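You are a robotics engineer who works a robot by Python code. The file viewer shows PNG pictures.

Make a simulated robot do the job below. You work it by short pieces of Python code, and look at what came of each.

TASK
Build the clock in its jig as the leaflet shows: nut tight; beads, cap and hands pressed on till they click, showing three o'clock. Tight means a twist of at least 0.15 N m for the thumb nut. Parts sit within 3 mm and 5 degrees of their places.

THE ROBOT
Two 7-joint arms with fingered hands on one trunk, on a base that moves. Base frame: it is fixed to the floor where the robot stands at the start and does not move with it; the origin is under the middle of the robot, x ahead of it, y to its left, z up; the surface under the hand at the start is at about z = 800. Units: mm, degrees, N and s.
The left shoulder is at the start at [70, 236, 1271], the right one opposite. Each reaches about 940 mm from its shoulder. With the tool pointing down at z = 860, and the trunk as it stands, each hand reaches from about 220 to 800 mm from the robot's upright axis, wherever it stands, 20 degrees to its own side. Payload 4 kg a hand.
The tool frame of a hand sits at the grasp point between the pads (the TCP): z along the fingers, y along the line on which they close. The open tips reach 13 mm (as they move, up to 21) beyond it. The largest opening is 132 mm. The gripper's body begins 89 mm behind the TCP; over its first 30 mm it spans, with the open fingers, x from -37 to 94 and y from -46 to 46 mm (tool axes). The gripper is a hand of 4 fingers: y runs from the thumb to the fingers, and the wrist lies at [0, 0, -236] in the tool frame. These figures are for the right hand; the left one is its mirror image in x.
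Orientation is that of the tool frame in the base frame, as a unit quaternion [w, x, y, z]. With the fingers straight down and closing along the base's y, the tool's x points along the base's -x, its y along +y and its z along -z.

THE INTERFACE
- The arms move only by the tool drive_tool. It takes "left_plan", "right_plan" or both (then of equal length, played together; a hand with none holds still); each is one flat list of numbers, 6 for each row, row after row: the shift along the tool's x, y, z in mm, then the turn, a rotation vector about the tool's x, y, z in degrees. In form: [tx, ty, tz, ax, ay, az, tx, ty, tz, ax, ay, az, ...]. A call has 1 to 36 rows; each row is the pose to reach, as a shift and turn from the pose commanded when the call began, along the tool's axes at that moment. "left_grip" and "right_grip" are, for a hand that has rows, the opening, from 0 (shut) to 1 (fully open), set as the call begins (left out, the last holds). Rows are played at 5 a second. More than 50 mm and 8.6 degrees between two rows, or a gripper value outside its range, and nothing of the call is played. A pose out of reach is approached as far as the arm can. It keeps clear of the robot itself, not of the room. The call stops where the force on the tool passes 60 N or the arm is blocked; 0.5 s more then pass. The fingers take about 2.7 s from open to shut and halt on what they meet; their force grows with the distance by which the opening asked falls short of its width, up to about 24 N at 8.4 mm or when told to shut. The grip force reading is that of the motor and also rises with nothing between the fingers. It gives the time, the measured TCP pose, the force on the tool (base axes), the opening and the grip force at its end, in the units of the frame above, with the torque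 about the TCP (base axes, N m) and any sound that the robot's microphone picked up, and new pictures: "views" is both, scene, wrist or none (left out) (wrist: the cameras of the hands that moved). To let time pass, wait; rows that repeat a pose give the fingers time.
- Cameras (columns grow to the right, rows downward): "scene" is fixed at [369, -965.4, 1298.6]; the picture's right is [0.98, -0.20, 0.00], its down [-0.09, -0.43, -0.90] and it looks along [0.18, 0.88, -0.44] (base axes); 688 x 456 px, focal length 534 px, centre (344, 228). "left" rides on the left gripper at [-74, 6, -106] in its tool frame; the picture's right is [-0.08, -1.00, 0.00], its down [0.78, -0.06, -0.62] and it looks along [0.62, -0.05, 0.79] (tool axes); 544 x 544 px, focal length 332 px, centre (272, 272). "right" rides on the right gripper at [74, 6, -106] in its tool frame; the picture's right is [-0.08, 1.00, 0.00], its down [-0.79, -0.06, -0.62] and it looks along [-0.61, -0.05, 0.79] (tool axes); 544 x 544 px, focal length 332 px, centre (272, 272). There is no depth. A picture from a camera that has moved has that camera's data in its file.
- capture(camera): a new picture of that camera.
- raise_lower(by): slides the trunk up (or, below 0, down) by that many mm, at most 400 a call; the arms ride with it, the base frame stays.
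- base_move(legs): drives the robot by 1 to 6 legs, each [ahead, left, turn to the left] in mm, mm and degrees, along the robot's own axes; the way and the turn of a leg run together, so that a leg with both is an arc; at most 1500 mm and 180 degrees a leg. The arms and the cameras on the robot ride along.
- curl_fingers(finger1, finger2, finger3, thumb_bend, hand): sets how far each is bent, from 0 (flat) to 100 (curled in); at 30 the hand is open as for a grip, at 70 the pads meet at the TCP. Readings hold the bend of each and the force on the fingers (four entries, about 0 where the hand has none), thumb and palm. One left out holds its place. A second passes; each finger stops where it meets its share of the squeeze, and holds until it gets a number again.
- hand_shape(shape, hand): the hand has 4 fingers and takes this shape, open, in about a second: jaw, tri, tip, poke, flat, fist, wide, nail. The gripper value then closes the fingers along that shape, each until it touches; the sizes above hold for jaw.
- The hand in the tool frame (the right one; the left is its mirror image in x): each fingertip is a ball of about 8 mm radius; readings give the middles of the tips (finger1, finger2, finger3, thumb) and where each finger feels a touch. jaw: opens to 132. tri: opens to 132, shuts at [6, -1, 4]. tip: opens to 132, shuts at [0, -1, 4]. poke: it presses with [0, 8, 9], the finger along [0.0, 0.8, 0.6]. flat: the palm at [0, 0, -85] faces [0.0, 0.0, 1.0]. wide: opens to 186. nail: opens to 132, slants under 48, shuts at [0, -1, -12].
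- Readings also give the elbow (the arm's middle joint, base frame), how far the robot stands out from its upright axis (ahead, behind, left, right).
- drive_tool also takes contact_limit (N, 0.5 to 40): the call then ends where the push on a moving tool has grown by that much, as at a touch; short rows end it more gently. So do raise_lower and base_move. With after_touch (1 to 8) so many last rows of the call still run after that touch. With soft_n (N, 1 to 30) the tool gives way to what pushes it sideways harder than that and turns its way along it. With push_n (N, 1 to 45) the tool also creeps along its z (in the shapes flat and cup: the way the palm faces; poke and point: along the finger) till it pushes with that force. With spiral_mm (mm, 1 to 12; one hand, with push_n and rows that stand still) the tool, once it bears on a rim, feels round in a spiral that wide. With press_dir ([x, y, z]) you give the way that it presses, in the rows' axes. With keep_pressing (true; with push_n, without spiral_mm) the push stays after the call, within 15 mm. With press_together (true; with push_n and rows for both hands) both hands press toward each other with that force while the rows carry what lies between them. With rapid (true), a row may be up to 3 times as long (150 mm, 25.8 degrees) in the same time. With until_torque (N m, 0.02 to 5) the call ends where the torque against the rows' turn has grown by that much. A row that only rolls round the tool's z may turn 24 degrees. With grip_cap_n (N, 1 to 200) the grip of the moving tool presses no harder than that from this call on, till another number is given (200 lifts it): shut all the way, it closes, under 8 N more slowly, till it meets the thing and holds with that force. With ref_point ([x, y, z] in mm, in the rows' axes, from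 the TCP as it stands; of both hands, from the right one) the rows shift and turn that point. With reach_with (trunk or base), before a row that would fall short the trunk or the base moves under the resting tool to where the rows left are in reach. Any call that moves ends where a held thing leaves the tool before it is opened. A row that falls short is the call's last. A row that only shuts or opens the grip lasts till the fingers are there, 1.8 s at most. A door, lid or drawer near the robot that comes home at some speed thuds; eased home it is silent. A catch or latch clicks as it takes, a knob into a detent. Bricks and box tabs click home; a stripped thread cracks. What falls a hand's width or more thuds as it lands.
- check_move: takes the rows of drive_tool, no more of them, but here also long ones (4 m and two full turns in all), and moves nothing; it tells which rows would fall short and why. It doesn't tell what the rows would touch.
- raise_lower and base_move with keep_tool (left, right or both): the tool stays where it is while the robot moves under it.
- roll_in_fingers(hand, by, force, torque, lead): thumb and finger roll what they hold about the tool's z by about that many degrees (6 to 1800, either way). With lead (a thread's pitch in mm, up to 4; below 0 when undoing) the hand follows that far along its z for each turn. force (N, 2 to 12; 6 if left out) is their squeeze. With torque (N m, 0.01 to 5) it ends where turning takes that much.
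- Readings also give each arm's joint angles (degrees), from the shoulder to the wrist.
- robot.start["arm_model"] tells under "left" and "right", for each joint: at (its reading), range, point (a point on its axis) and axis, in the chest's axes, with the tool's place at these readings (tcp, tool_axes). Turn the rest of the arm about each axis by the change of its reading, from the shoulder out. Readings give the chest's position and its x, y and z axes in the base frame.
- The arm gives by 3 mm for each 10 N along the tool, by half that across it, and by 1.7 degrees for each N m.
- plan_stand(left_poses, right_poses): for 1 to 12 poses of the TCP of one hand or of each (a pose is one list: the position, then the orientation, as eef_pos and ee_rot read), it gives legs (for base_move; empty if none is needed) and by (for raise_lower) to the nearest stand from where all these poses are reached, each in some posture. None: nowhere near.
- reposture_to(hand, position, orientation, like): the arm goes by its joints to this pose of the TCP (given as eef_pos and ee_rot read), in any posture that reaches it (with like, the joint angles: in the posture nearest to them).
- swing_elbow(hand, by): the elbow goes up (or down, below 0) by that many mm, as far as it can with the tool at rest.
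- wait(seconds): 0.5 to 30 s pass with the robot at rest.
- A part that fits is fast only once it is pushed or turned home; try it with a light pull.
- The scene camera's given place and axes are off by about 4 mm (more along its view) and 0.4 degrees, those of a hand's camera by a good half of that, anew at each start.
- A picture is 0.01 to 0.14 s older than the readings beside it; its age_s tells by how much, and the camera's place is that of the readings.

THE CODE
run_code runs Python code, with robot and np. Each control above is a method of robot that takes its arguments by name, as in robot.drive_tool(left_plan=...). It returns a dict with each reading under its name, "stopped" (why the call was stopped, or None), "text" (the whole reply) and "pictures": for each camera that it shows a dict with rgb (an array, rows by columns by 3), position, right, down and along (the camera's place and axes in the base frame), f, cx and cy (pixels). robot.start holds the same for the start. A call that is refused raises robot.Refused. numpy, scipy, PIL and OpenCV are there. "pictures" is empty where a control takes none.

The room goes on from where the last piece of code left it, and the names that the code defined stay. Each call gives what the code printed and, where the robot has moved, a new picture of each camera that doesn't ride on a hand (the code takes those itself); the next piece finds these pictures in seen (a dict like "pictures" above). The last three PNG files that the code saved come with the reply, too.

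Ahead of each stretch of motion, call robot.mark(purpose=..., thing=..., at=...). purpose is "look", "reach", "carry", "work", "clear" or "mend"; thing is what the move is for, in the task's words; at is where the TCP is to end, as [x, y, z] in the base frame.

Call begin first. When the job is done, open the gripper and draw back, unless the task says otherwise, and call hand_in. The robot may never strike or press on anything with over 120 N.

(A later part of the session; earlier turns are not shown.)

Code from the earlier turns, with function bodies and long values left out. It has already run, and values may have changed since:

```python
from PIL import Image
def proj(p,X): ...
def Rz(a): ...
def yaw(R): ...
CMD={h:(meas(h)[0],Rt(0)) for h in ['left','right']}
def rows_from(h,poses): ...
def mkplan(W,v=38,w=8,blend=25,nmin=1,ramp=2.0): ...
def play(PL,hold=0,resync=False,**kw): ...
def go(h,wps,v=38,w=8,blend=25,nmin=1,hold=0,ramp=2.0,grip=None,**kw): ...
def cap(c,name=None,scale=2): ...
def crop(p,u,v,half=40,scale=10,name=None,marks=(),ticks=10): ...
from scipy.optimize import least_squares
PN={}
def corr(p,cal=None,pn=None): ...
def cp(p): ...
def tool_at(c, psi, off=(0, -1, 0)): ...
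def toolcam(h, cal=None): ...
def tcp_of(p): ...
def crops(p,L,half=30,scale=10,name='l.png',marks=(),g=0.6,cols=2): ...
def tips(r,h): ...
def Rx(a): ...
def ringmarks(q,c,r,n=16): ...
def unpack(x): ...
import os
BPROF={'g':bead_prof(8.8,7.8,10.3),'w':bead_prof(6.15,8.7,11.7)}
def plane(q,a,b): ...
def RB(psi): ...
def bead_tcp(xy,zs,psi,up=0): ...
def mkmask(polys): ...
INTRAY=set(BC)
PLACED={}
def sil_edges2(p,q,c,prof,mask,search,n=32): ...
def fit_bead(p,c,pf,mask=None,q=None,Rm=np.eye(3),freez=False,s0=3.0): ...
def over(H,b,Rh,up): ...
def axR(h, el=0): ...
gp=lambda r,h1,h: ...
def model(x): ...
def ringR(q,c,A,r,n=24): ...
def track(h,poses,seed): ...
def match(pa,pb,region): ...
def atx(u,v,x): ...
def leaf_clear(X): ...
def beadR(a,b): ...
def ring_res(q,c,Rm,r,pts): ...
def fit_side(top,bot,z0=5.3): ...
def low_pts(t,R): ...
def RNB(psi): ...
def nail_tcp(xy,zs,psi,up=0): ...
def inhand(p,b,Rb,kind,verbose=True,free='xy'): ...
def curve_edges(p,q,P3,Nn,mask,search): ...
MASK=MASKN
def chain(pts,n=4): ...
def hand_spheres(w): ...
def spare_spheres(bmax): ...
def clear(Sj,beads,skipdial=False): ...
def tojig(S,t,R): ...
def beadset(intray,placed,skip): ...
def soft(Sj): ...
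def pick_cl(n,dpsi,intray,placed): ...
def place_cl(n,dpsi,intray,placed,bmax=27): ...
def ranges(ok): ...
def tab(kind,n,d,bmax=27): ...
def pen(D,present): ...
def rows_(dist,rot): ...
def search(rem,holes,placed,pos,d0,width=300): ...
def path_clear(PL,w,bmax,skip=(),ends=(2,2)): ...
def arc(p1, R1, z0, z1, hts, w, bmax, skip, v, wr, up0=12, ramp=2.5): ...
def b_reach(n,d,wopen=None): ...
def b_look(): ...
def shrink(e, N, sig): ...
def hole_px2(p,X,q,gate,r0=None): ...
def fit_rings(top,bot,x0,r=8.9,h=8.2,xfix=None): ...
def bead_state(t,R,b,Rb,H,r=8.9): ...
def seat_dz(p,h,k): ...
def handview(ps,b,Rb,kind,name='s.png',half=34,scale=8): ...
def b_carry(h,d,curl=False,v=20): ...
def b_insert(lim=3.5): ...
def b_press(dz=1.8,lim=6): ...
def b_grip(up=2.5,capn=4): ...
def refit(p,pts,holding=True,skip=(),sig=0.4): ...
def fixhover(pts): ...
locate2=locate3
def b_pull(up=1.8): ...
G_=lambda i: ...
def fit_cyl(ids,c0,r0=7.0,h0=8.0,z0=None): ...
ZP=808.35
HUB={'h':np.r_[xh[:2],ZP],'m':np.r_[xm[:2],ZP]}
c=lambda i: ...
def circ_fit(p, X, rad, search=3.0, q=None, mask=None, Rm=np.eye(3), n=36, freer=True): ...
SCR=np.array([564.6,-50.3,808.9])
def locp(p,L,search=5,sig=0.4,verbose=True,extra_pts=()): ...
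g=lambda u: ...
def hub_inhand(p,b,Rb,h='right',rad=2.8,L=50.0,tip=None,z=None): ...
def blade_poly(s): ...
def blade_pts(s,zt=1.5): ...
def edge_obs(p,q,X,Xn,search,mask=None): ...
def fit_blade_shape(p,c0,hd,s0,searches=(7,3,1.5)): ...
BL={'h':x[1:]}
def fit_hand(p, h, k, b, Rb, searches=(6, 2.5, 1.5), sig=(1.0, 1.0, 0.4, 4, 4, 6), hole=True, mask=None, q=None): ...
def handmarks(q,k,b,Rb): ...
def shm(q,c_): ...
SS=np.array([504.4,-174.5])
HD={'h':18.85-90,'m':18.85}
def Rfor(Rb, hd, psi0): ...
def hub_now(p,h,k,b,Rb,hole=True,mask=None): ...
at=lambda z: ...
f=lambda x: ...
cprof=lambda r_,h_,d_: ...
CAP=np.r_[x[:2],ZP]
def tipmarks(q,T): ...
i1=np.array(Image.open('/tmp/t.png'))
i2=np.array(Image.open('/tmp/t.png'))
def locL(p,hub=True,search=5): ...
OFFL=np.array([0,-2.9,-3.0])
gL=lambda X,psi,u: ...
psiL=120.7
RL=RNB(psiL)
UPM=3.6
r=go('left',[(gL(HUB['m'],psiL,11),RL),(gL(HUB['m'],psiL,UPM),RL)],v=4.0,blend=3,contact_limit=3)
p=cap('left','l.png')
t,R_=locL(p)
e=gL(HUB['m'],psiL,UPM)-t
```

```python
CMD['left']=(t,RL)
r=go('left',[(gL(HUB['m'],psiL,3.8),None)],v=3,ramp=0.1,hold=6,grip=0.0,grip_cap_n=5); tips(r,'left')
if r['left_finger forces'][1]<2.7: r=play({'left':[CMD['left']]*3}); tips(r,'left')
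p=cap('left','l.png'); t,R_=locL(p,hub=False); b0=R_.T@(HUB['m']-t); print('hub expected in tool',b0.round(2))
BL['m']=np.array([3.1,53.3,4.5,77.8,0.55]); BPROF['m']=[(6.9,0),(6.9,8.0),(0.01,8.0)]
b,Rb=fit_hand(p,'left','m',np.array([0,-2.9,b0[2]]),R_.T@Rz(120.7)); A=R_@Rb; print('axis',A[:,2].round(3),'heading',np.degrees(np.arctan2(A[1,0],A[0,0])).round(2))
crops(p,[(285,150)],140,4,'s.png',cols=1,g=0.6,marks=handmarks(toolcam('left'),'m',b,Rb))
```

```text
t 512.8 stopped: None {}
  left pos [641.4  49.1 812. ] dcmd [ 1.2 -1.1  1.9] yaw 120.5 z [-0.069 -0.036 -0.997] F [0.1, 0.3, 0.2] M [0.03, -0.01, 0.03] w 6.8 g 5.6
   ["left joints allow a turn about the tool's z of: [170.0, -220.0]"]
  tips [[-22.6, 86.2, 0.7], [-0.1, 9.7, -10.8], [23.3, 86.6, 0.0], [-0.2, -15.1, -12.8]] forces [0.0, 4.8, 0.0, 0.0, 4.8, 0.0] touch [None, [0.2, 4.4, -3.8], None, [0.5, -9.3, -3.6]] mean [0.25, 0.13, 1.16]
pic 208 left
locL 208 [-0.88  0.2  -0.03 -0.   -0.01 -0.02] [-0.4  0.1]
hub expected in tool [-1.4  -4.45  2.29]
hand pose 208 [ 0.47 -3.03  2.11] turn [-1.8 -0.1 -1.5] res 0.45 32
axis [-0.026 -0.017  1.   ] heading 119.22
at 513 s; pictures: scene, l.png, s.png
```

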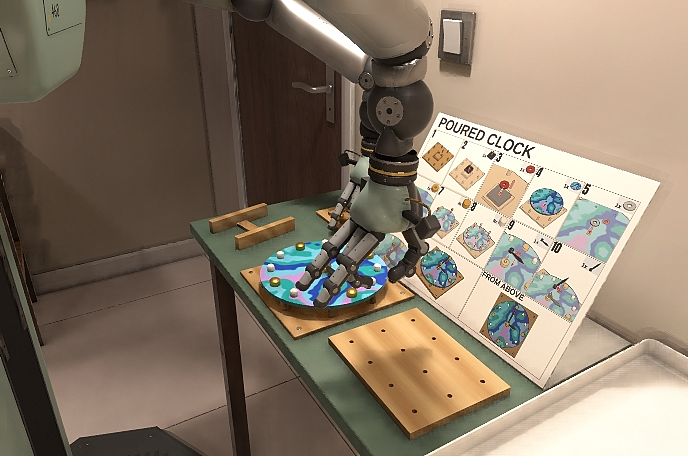

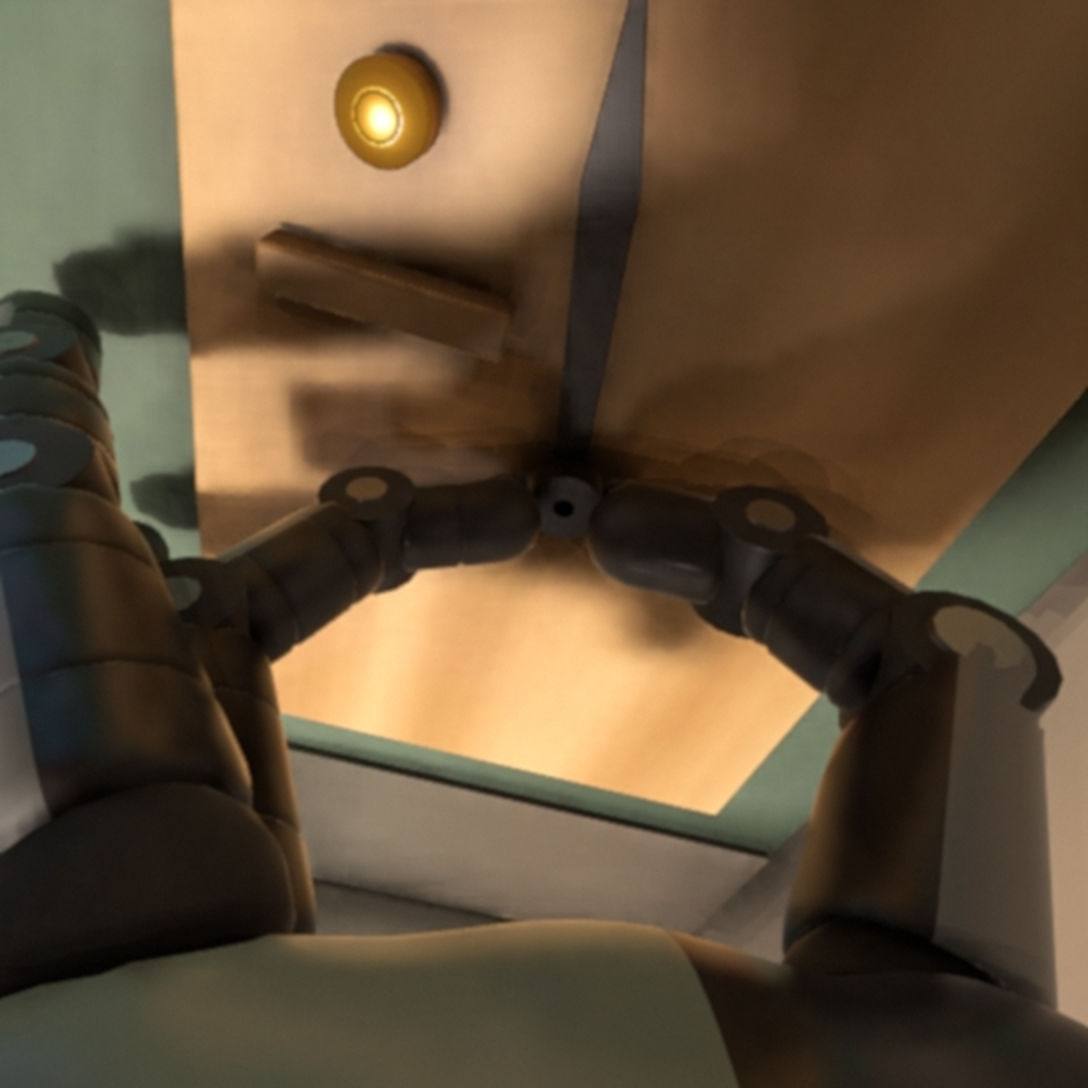

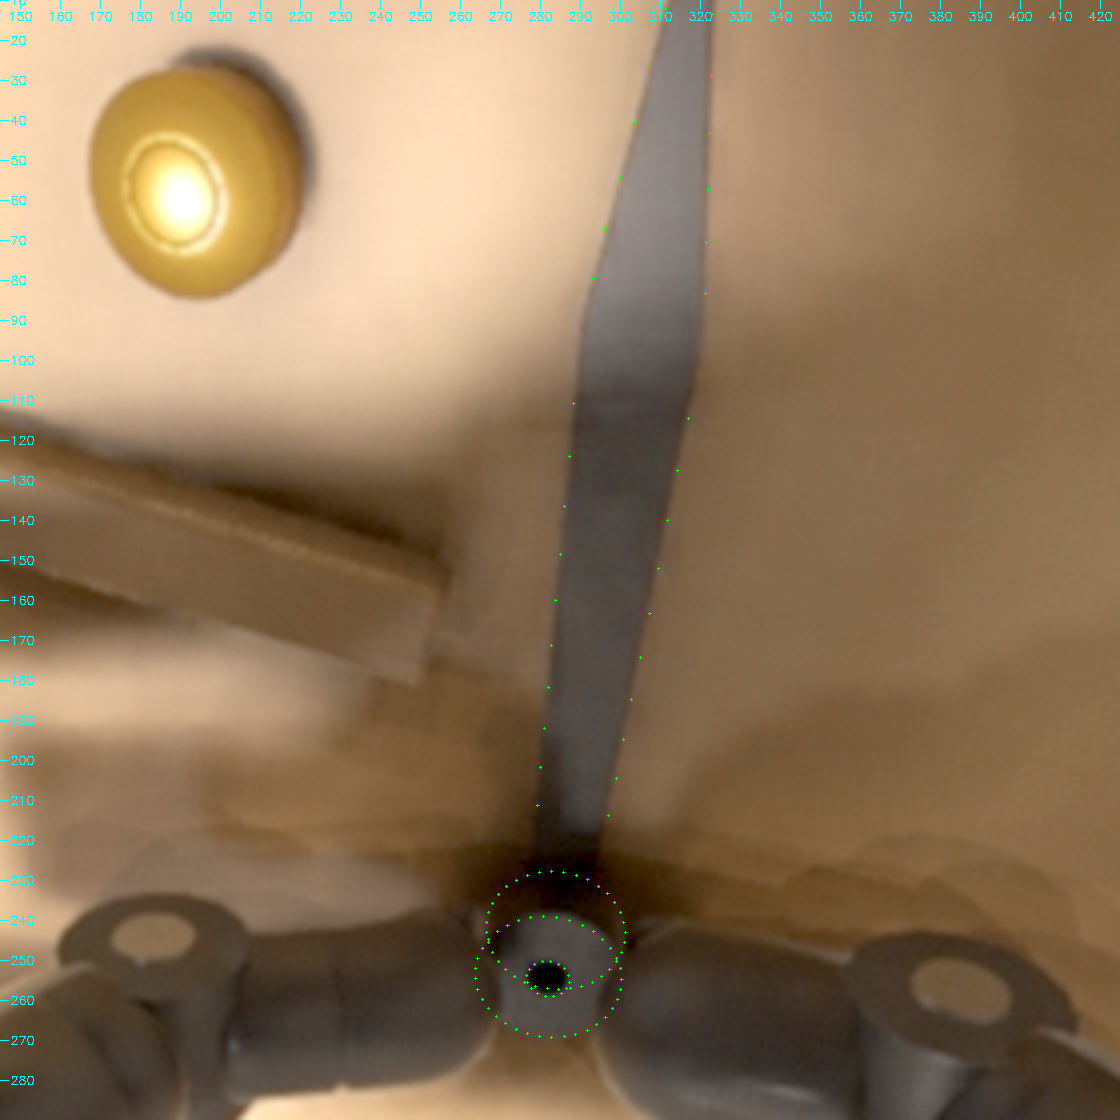

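```python
b,Rb=fit_hand(p,'left','m',np.array([0.05,-3.0,1.5]),R_.T@Rz(119.2),sig=(1,1,0.15,2,2,6)); P208=p
Rh,psi2=Rfor(Rb,HD['m'],20); print(psi2)
p0,R0=CMD['left']; p1=np.r_[SS,870.0]-Rh@b
PL=mkplan({'left':[(p0+[0,0,36],None),(np.r_[(p0[:2]*0.65+p1[:2]*0.35),878],RNB(psiL+0.35*(psi2-psiL))),(np.r_[p1[:2],884],Rh),(p1,Rh)]},v=20,w=6,blend=14,ramp=3.5)
SL=np.vstack([hand_spheres(13),spare_spheres(27)])*[-1,1,1,1]; Bp=np.array([[x_,0,1.,4.] for x_ in (4,16,28,40,52,64,76)]); SB=np.c_[b+Bp[:,:3]@Rb.T,Bp[:,3]]
for i,(p_,R2) in enumerate(PL['left']):
    o=[]
    for S in (SL,SB):
        cl=clear(tojig(S,p_,R2),beadset(INTRAY,PLACED,None)); k=min(cl,key=cl.get); o+=[k,round(float(cl[k]),1)]
    print(i,p_.round(0),round(yaw(R2)),o)
cl=clear(tojig(SL,p1-[0,0,18],Rh),beadset(INTRAY,PLACED,None)); print({k:round(float(v),1) for k,v in cl.items() if v<15})
print(robot.check_move(left_plan=rows_from('left',PL['left']+[(p1-[0,0,22],Rh)]))['text'])
```

```text
hand pose 208 [ 0.14 -2.93  1.57] turn [-1.4  0.5 -0. ] res 0.4 32
20.28032189708631
0 [640.  50. 813.] 121 ['dial', 46.8, 'dial', 154.2]
1 [640.  50. 821.] 121 ['dial', 47.4, 'dial', 153.6]
2 [640.  50. 835.] 121 ['dial', 50.9, 'dial', 153.3]
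3 [636.  43. 848.] 118 ['dial', 52.5, 'dial', 145.8]
4 [628.  31. 854.] 112 ['dial', 49.4, 'dial', 132.2]
5 [620.  18. 859.] 106 ['dial', 45.1, 'dial', 118.4]
6 [612.   5. 865.] 100 ['dial', 42.4, 'dial', 105.1]
7 [604.  -8. 870.] 94 ['dial', 40.9, 'dial', 92.5]
8 [596. -21. 875.] 89 ['dial', 41.5, 'dial', 80.9]
9 [589. -34. 878.] 83 [10, 41.8, 'dial', 69.7]
10 [581. -47. 879.] 77 ['dial', 41.0, 'dial', 58.7]
11 [573. -60. 879.] 71 ['leaf', 26.8, 'dial', 49.6]
12 [565. -72. 880.] 65 [9, 35.8, 11, 42.4]
13 [557. -85. 880.] 59 [9, 33.3, 11, 35.1]
14 [549. -98. 881.] 54 [9, 32.0, 11, 32.6]
15 [ 541. -111.  881.] 48 [9, 31.7, 11, 32.4]
16 [ 533. -124.  882.] 42 [9, 32.1, 11, 31.8]
17 [ 525. -137.  883.] 36 [9, 32.9, 11, 32.2]
18 [ 517. -150.  883.] 30 ['nut', 27.4, 'nut', 28.8]
19 [ 509. -163.  884.] 24 ['nut', 23.1, 'nut', 17.7]
20 [ 504. -171.  882.] 20 ['nut', 22.5, 'nut', 13.0]
21 [ 504. -172.  875.] 20 ['nut', 15.7, 'nut', 4.9]
22 [ 504. -172.  872.] 20 ['nut', 13.3, 'nut', 2.3]
{9: 12.7, 10: 14.5, 8: 11.8, 'dial': 14.1, 'nut': 3.3}
every row is in reach
left fingertips at the last pose, as now bent (base frame): [[495.0, -83.0, 858.0], [500.0, -163.0, 863.0], [452.0, -98.0, 858.0], [509.0, -187.0, 863.0]]
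at 513 s; pictures: scene
```

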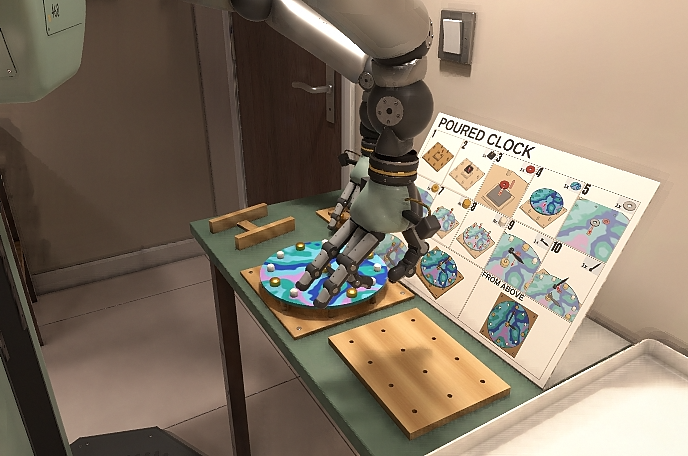

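```python
def leaf_gap(Sj):
    P,r_=Sj[:,:3],Sj[:,3]; dn=(135.4+0.579*(P[:,2]-830)-P[:,0])*0.865; dy=np.maximum(P[:,1]-43,0)
    return float((np.where(dy>0,np.hypot(np.maximum(dn,0),dy),dn)-r_).min())
g_=[round(leaf_gap(tojig(np.vstack([SL,SB]),p_,R2))) for p_,R2 in PL['left']]; print(g_)
assert min(g_)>12
robot.mark(purpose='carry',thing='minute hand',at=list(map(float,p1-[0,0,17.5])))
r=play(PL); tips(r,'left')
p=cap('left','l.png'); pr=cap('right','r.png'); t,R_,b2,Rb2,c_=hub_now(p,'left','m',b,Rb)
crops(p,[(285,150)],140,4,'s.png',cols=1,g=0.6,marks=handmarks(toolcam('left'),'m',b2,Rb2)+shm(cp(p),SS))
```

```text
[78, 78, 79, 81, 73, 60, 48, 41, 40, 27, 21, 26, 37, 51, 49, 47, 43, 47, 56, 66, 71, 68, 67]
t 518.2 stopped: None {}
  left pos [ 502.6 -170.7  872.9] dcmd [-1.   1.1  1.1] yaw 19.8 z [-0.031  0.076 -0.997] F [-0.1, 0.6, 0.2] M [-0.04, -0.01, 0.02] w 6.6 g 4.9
   ["left joints allow a turn about the tool's z of: [120.0, -260.0]"]
  tips [[-22.6, 86.2, 0.7], [0.1, 9.0, -10.6], [23.3, 86.6, 0.0], [0.5, -15.7, -12.5]] forces [0.0, 4.5, 0.1, 0.0, 4.5, 0.0] touch [None, [-0.1, 3.3, -4.4], None, [1.0, -10.5, -2.9]] mean None
pic 209 left
pic 210 right
locate 209 [-0.63  0.26 -0.03  0.04 -0.02  0.  ] {'9': 0.4, '3': 0.3, '6': 0.8, '2': 1.7, '10': 0.3, '7': 1.8, '5': 0.9} {} {'rim': (85, 0.26), 'red': (22, 0.07)}
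hand pose 209 [ 0.78 -2.82  3.19] turn [ 8.8 -1.8 -0.4] res 0.41 31
hub bottom - shaft [ -0.88   0.3  869.39] axis [ 0.029 -0.127  0.991] heading 18.09
at 518 s; pictures: scene, l.png, r.png, s.png
```

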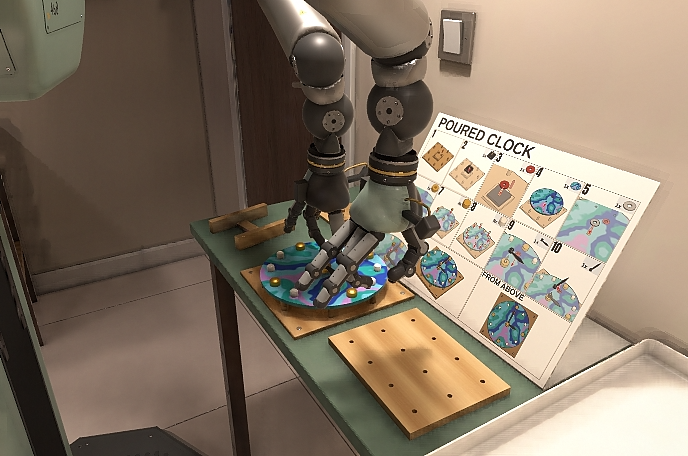

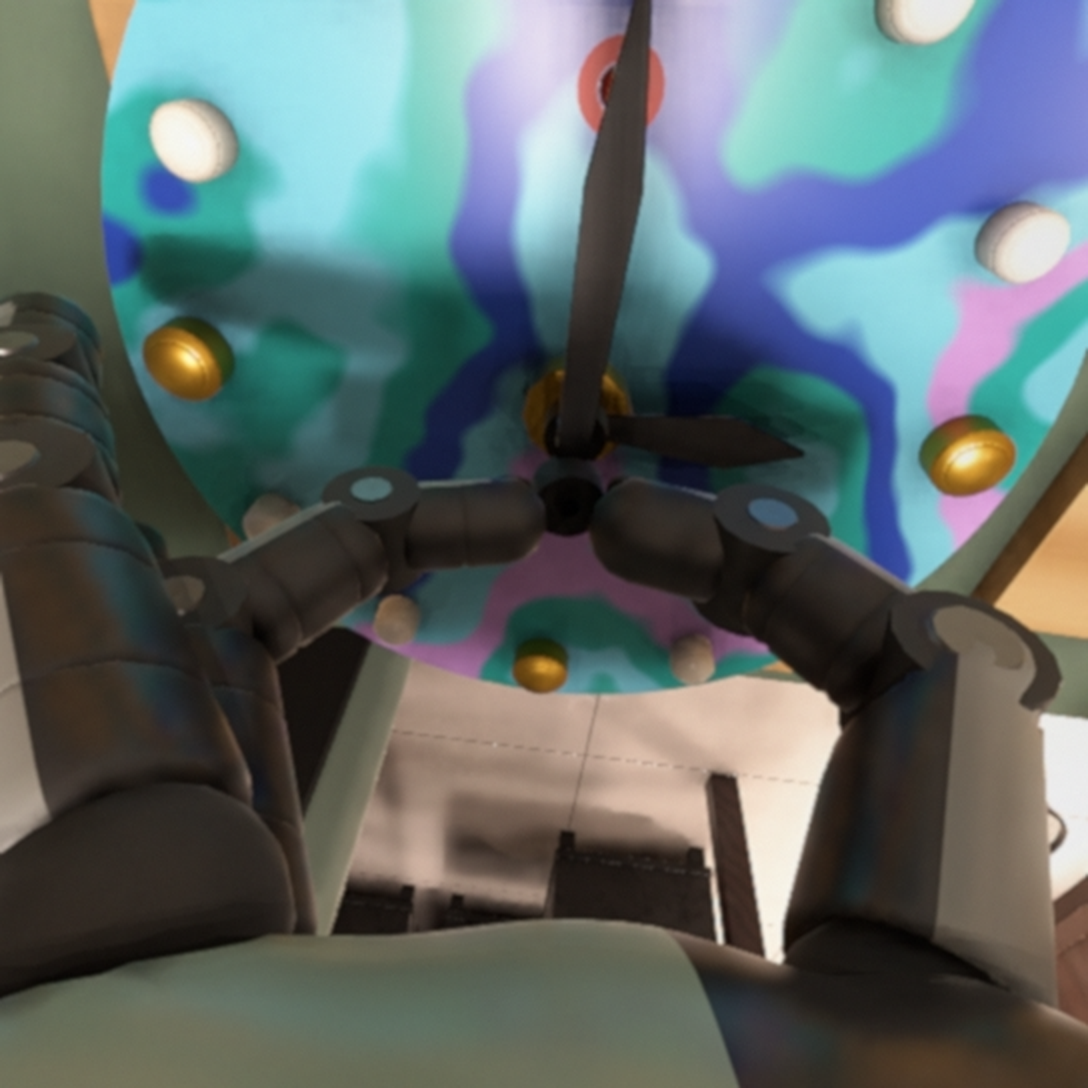

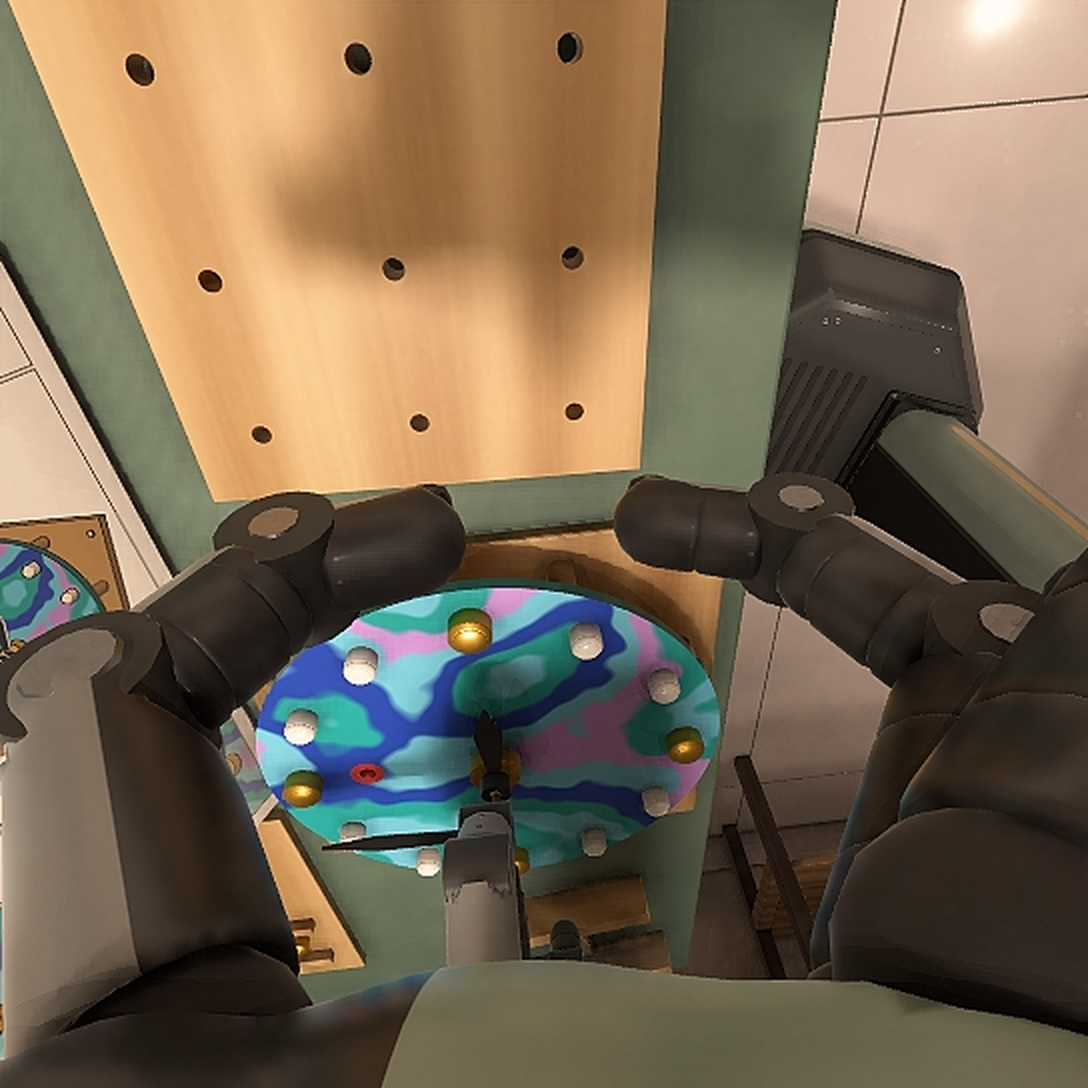

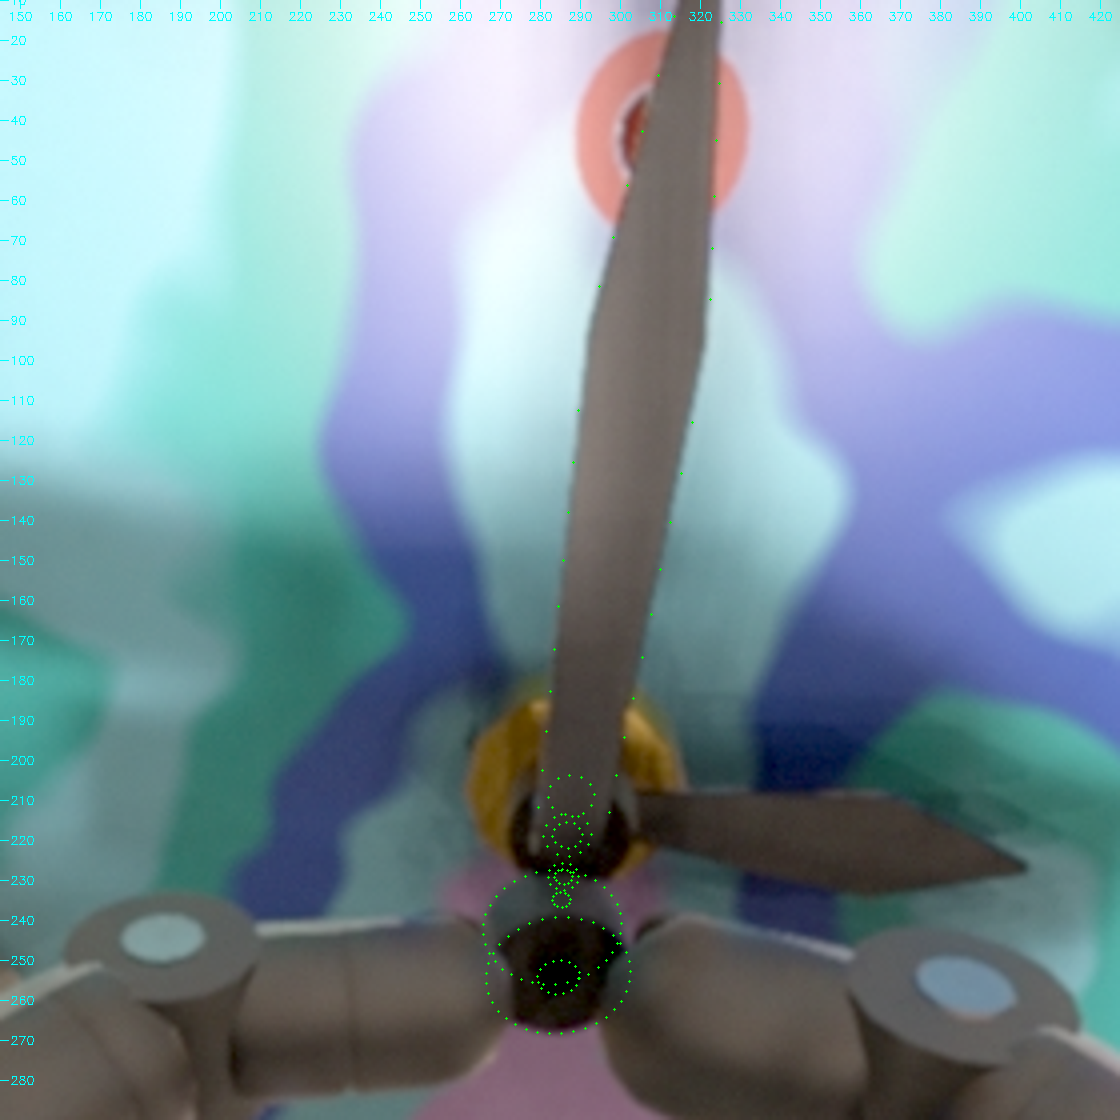

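```python
def crop2(p,u,v,half,sc,lo,hi,marks=(),g=0.7):
    q=dict(p); q['rgb']=(np.clip((p['rgb'].astype(float)-lo)/(hi-lo),0,1)**g*255).astype(np.uint8); return crop(q,u,v,half,sc,None,marks)
ql=toolcam('left'); mk=ringR(ql,b,Rb,6.9,24)+ringR(ql,b+Rb[:,2]*8,Rb,6.9,24)+ringR(ql,b+Rb[:,2]*8,Rb,1.9,12)
i1=crop2(P208,283,248,30,10,0,110,mk); i2=crop2(p,283,248,30,10,0,70,mk)
locate2(pr,tray=True); q=cp(pr); t,R_=tcp_of(p)
W=lambda b_,Rb_:handmarks(q,'m',t+R_@b_,R_@Rb_)
i3=crop2(pr,185,420,30,10,0,200,W(b,Rb)); i4=crop2(pr,240,405,30,10,0,200,W(b,Rb)+shm(q,SS))
Image.fromarray(np.vstack([np.hstack([i1,i2]),np.hstack([i3,i4])])).save('s.png')
```

```text
locate 210 [-0.65 -0.11 -0.19  0.01 -0.01 -0.16] {'3': 1.2, '4': 0.7} {'g1': 0.1, 'g2': 0.1, 'g3': 0.0, 'w0': 0.1, 'w1': 0.1, 'w3': 0.0, 'w4': 0.1, 'w6': 0.0, 'w7': 0.1} {}
at 518 s; pictures: s.png
```

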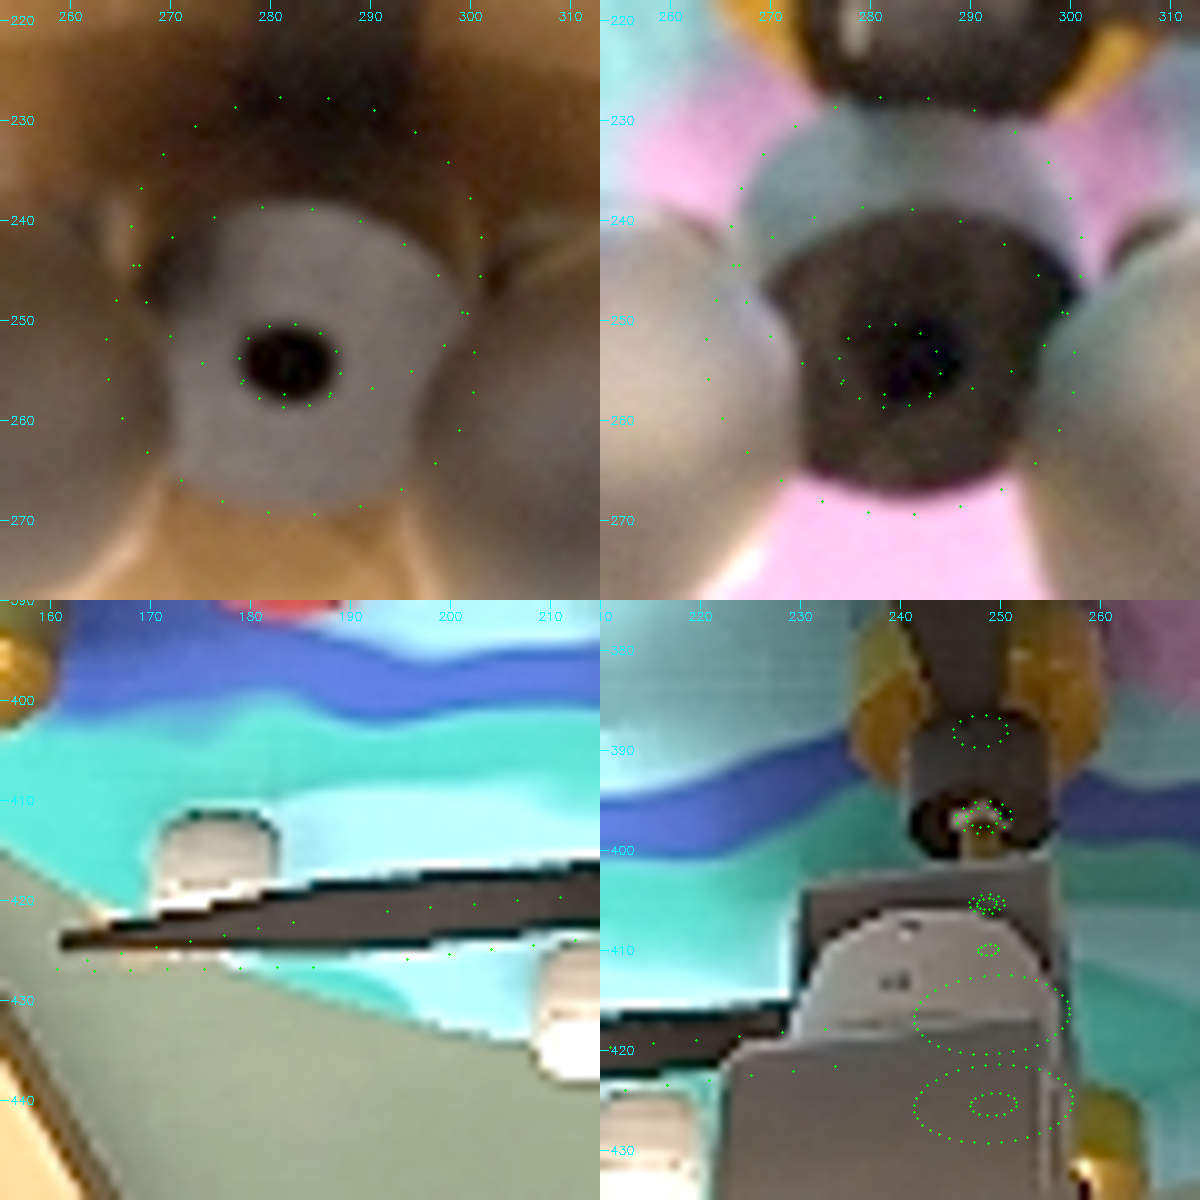

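```python
Rb1=Rb@Rx(4.6); print('axis in tool',Rb1[:,2].round(3))
b1,Rb1=fit_hand(p,'left','m',np.array([0.35,-3.2,2.0]),Rb1,searches=(2,1.5),sig=(0.3,0.5,0.08,0.4,0.5,6),hole=False)
print(proj(ql,b1+Rb1[:,2]*8).round(1),proj(ql,b1).round(1))
t,R_=tcp_of(p); A=R_@Rb1; hd=np.degrees(np.arctan2(A[1,0],A[0,0])); c_=t+R_@b1; print('hub-shaft',(c_-np.r_[SS,0]).round(2),'axis',A[:,2].round(3),'heading',hd.round(2))
i2=crop2(p,283,248,30,10,0,70,handmarks(ql,'m',b1,Rb1)); Image.fromarray(i2).save('s.png')
```

```text
axis in tool [-0.012  0.025 -1.   ]
hand pose 209 [-0.02 -2.96  2.06] turn [ 0.   0.5 -0.4] res 0.35 32
[283.7 253.5] [283.6 242.1]
hub-shaft [ -0.05   0.35 870.5 ] axis [ 0.044 -0.046  0.998] heading 18.2
at 518 s; pictures: s.png
```

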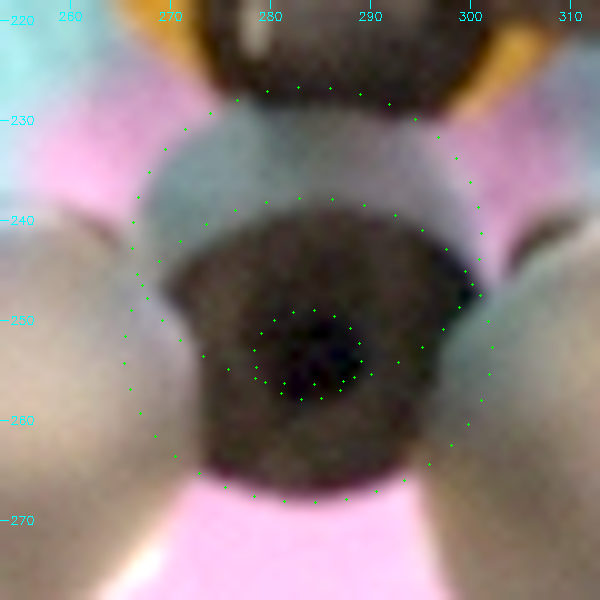

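```python
b=np.array([0.2,-3.05,2.0]); Rb=Rb1; Rcmd=CMD['left'][1]
Rn=Rz(HD['m']-hd)@Rcmd@Rx(2.5); Rtrue=Rn@Rcmd.T@R_; A=Rtrue@Rb; print('axis then',A[:,2].round(3),np.degrees(np.arctan2(A[1,0],A[0,0])).round(2))
CMD['left']=(t,Rcmd); at=lambda z:np.r_[SS,z]-Rtrue@b
robot.mark(purpose='work',thing='minute hand',at=list(map(float,at(852.5))))
r=go('left',[(at(867.3),Rn),(at(861.5),Rn)],v=1.8,w=1.5,blend=1.0,ramp=1.0,contact_limit=2.5); tips(r,'left')
p=cap('left','l.png'); t,R_=locate2(p,holding=True,tray=False); c_=t+R_@b; A=R_@Rb; print('hub-shaft',(c_-np.r_[SS,0]).round(2),A[:,2].round(3),np.degrees(np.arctan2(A[1,0],A[0,0])).round(2))
Image.fromarray(crop2(p,283,240,40,12,0,110,handmarks(ql,'m',b,Rb)+shm(cp(p),SS))).save('s.png')
```

```text
axis then [ 0.029 -0.005  1.   ] 18.78
t 520.0 stopped: None {}
  left pos [ 504.2 -171.7  864.6] dcmd [ 0.6 -0.1  1. ] yaw 20.5 z [-0.014  0.032 -0.999] F [0.0, 0.5, -0.1] M [0.0, 0.01, 0.0] w 6.6 g 4.6
   ["left joints allow a turn about the tool's z of: [120.0, -260.0]"]
  tips [[-22.6, 86.2, 0.7], [0.1, 9.0, -10.6], [23.3, 86.6, 0.0], [0.5, -15.7, -12.5]] forces [0.0, 4.5, 0.1, 0.0, 4.6, 0.0] touch [None, [0.2, 3.3, -4.2], None, [1.4, -9.7, -3.4]] mean None
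pic 211 left
locate 211 [-0.59  0.59  0.06  0.02  0.05 -0.06] {'3': 0.4, '6': 1.1, '2': 1.6, '10': 0.7, '7': 0.8, '5': 0.5} {} {'rim': (80, 0.17), 'red': (21, 0.13)}
hub-shaft [  0.54   0.38 861.95] [ 0.024 -0.004  1.   ] 18.79
at 520 s; pictures: scene, l.png, s.png
```

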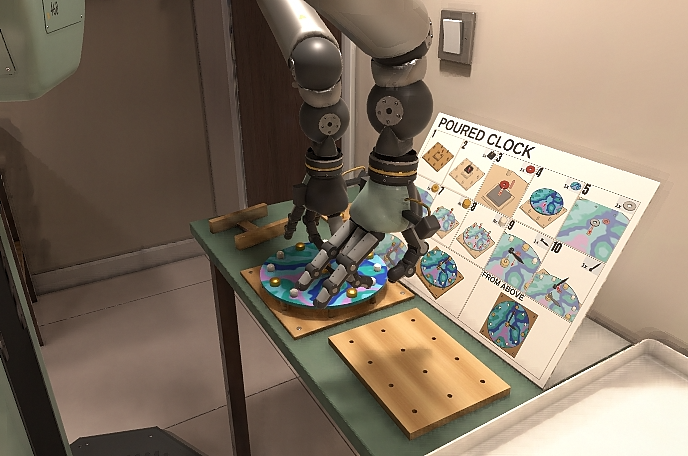

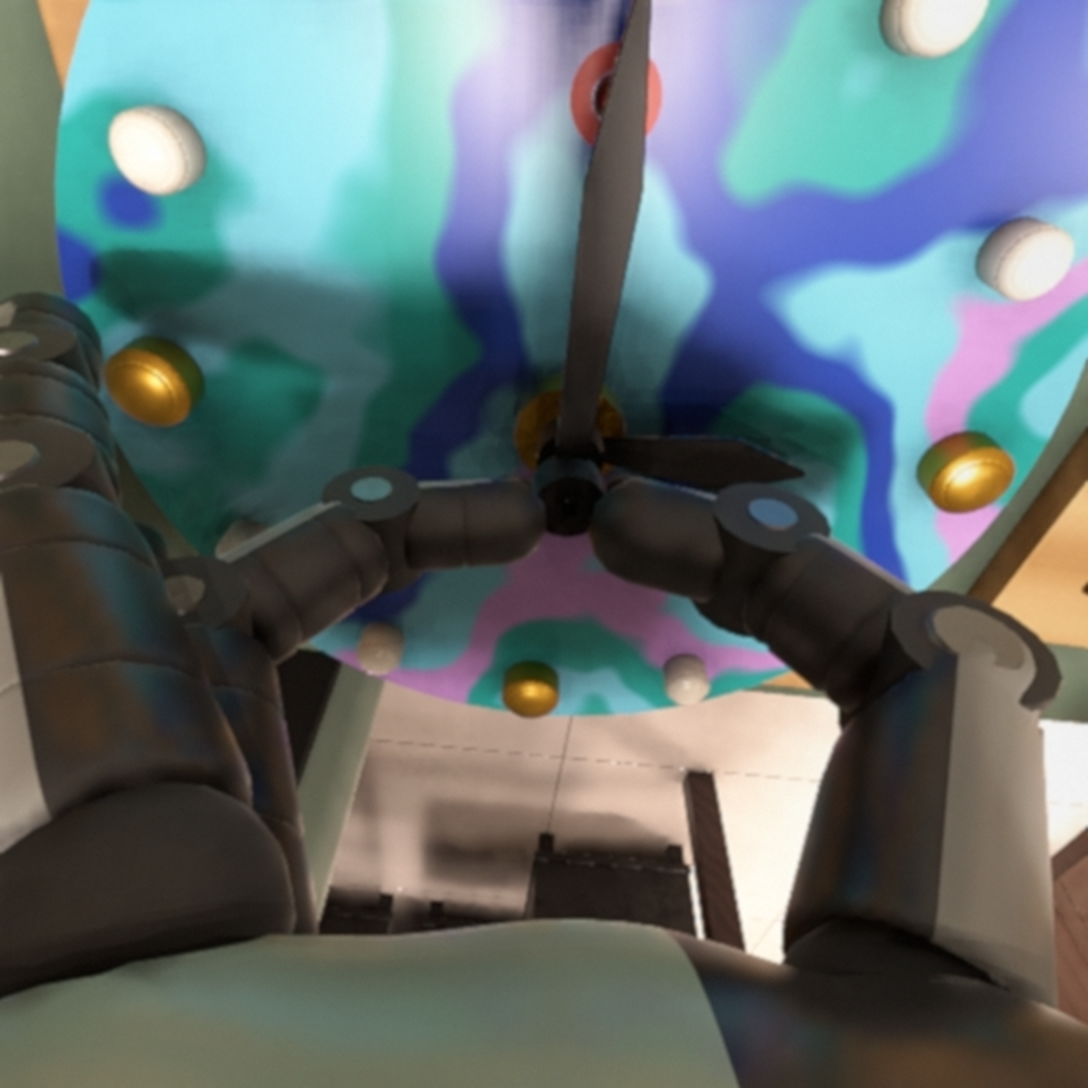

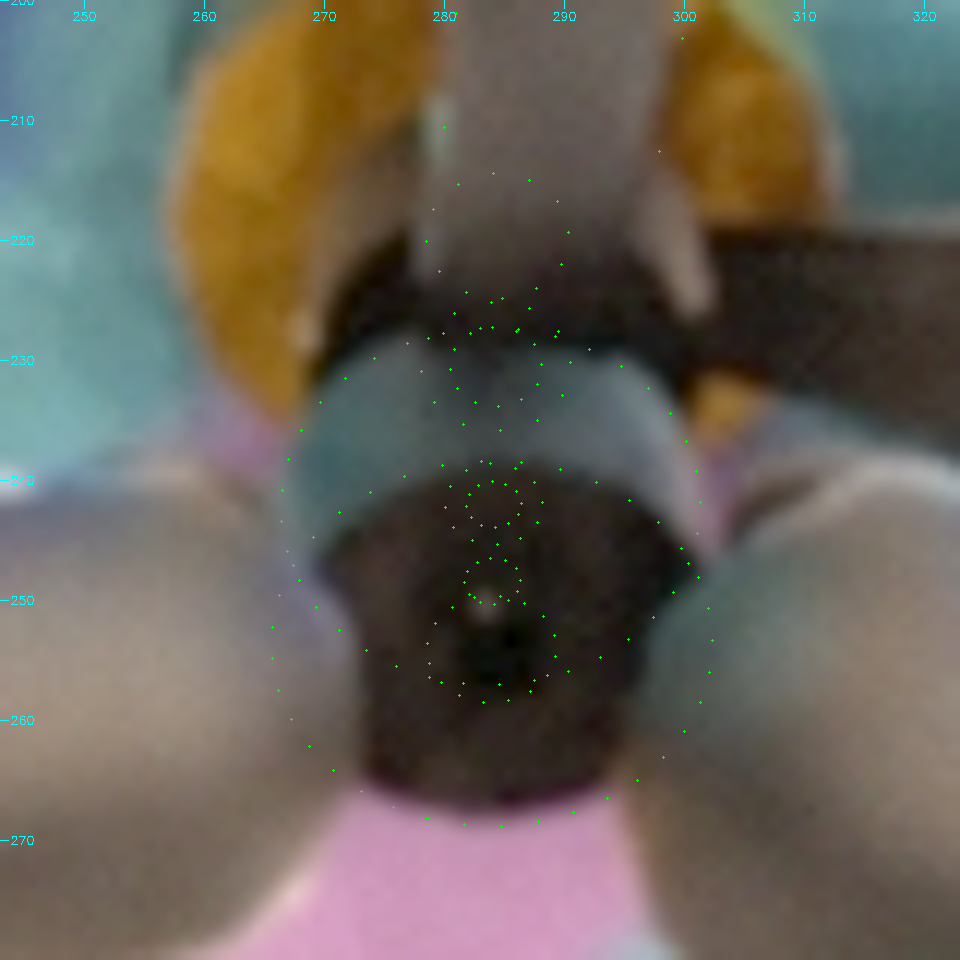

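```python
CMD['left']=(t,Rn); at=lambda z:t+(np.r_[SS,z]-c_)
r=go('left',[(at(861.2),None),(at(848.8),None)],v=1.4,blend=0.3,ramp=0.8,contact_limit=5,hold=1); tips(r,'left')
p=cap('left','l.png'); pr=cap('right'); t,R_=locate2(p,holding=True,tray=False); c_=t+R_@b; A=R_@Rb; print('hub-shaft',(c_-np.r_[SS,0]).round(2),A[:,2].round(3),np.degrees(np.arctan2(A[1,0],A[0,0])).round(2))
Image.fromarray(crop2(p,283,240,40,12,0,110,handmarks(ql,'m',b,Rb)+shm(cp(p),SS))).save('s.png')
```

```text
t 522.5 stopped: stopped in row 10 (left hand): the force on the tool changed by as much as was asked; the commanded pose now lies on the row's line, as far along as the tool got {'heard': 'snap'}
  left pos [ 502.5 -173.   855.9] dcmd [0. 0. 0.] yaw 20.5 z [-0.014  0.032 -0.999] F [-0.8, -1.1, 2.5] M [-0.04, 0.02, -0.01] w 7.3 g 4.8
   ["left joints allow a turn about the tool's z of: [110.0, -260.0]", 'heard: snap', "stopped in row 10 (left hand): the force on the tool changed by as much as was asked; the commanded pose now lies on the row's line, as far along as the tool got"]
  tips [[-22.6, 86.2, 0.7], [0.1, 10.5, -11.7], [23.3, 86.6, 0.0], [0.1, -15.4, -12.4]] forces [0.1, 4.8, 0.0, 0.0, 5.6, 0.0] touch [None, [0.1, 4.9, -4.2], None, [0.7, -9.0, -3.6]] mean None
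pic 212 left
pic 213 right
locate 212 [ 0.65  0.21 -0.91 -0.03  0.04  0.02] {'3': 0.5, '6': 0.8, '2': 1.4, '10': 0.6, '7': 0.5, '5': 0.8} {} {'rim': (74, 0.29), 'red': (21, 0.17)}
hub-shaft [  0.63  -0.84 853.53] [ 0.024 -0.004  1.   ] 18.67
at 522 s; pictures: scene, l.png, s.png
```

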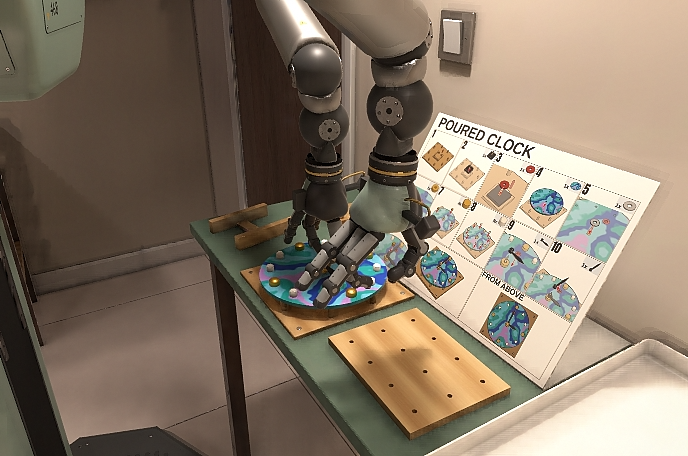

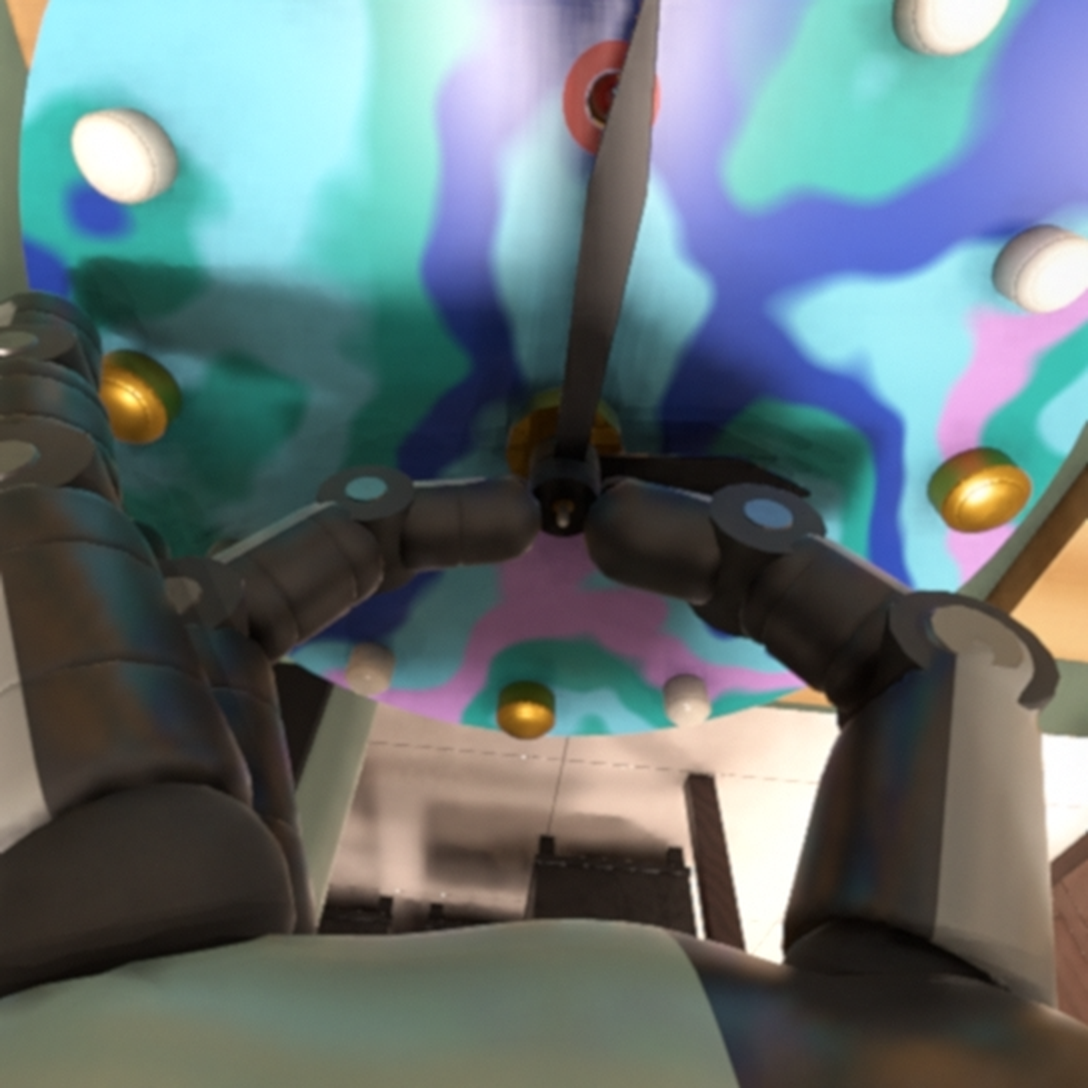

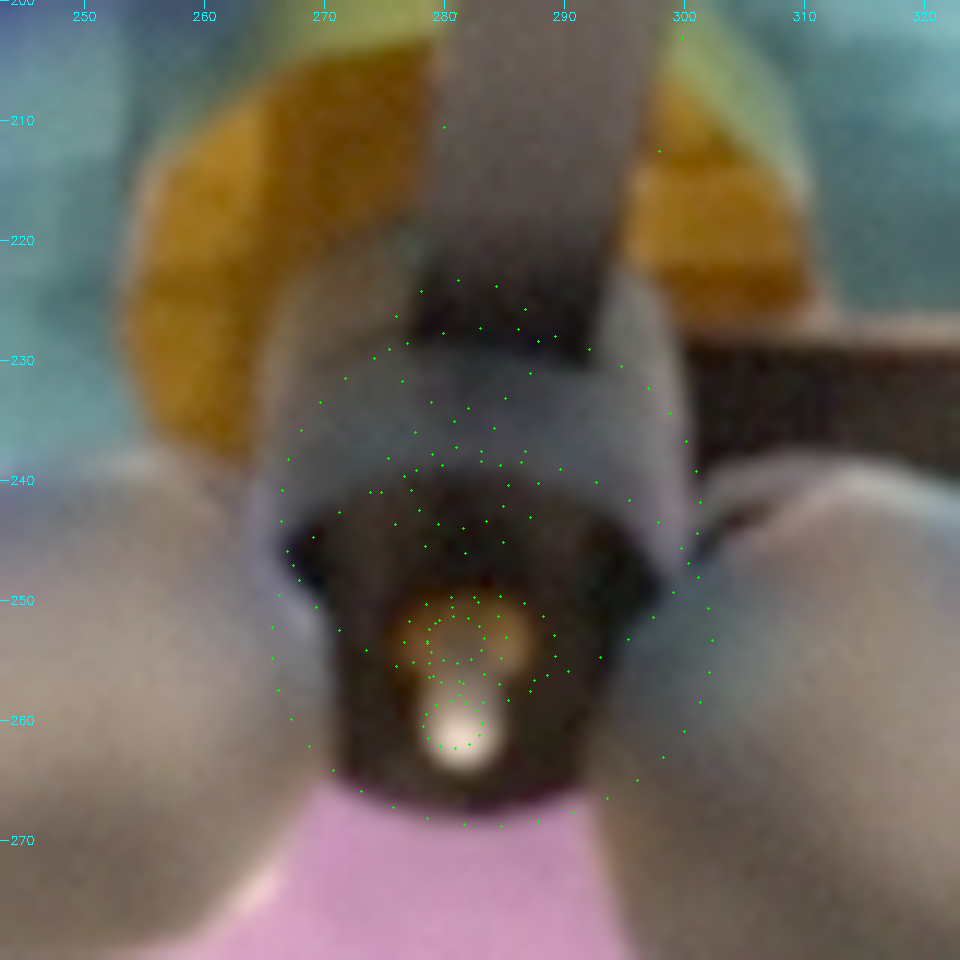

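```python
print('heading at 853'); x=fit_blade_shape(p,np.r_[SS,853.0],18.0,BL['m'],(5,2,1.5))
z0=t[2]; p0=CMD['left'][0]; tgt=np.r_[t[:2]-[0.3,-0.6],z0+2.3]; CMD['left']=(t,Rn)
robot.mark(purpose='work',thing='minute hand',at=list(map(float,tgt)))
r=go('left',[(tgt,None)],v=1.5,ramp=0.1,hold=2); tips(r,'left')
p=cap('left','l.png'); t,R_=locate2(p,holding=True,tray=False); print('hand rose',t[2]-z0); CMD['left']=(t,Rn)
x=fit_blade_shape(p,np.r_[SS,853.0],x[0],BL['m'],(3,2,1.5))
Image.fromarray(crop2(p,283,240,40,10,0,110,shm(cp(p),SS)+ringmarks(cp(p),np.r_[SS,861],6.9,24))).save('s.png')
```

```text
heading at 853
212 [17.01  3.02 52.91  4.47 78.56  0.42] 0.24 32
t 523.4 stopped: None {}
  left pos [ 502.6 -172.5  856.4] dcmd [-1.3 -0.6 -1.5] yaw 20.5 z [-0.014  0.032 -0.999] F [2.1, 0.0, -2.4] M [0.02, 0.0, 0.03] w 6.0 g 4.8
   ["left joints allow a turn about the tool's z of: [120.0, -260.0]"]
  tips [[-22.6, 86.2, 0.7], [0.0, 10.4, -10.7], [23.3, 86.6, 0.0], [0.4, -15.3, -12.5]] forces [0.0, 3.4, 0.0, 0.1, 4.9, 0.1] touch [None, [-0.7, 4.8, -3.6], None, [1.0, -9.4, -3.7]] mean [1.83, -0.56, -2.22]
pic 214 left
locate 214 [ 0.73 -0.2  -0.3   0.07  0.15 -0.16] {'3': 0.6, '6': 1.1, '2': 1.7, '10': 1.0, '7': 0.2, '5': 0.1} {} {'rim': (74, 0.26), 'red': (20, 0.12)}
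hand rose 0.5279684826721223
214 [16.99  3.   52.26  4.5  77.17  0.79] 0.18 32
at 523 s; pictures: scene, l.png, s.png
```

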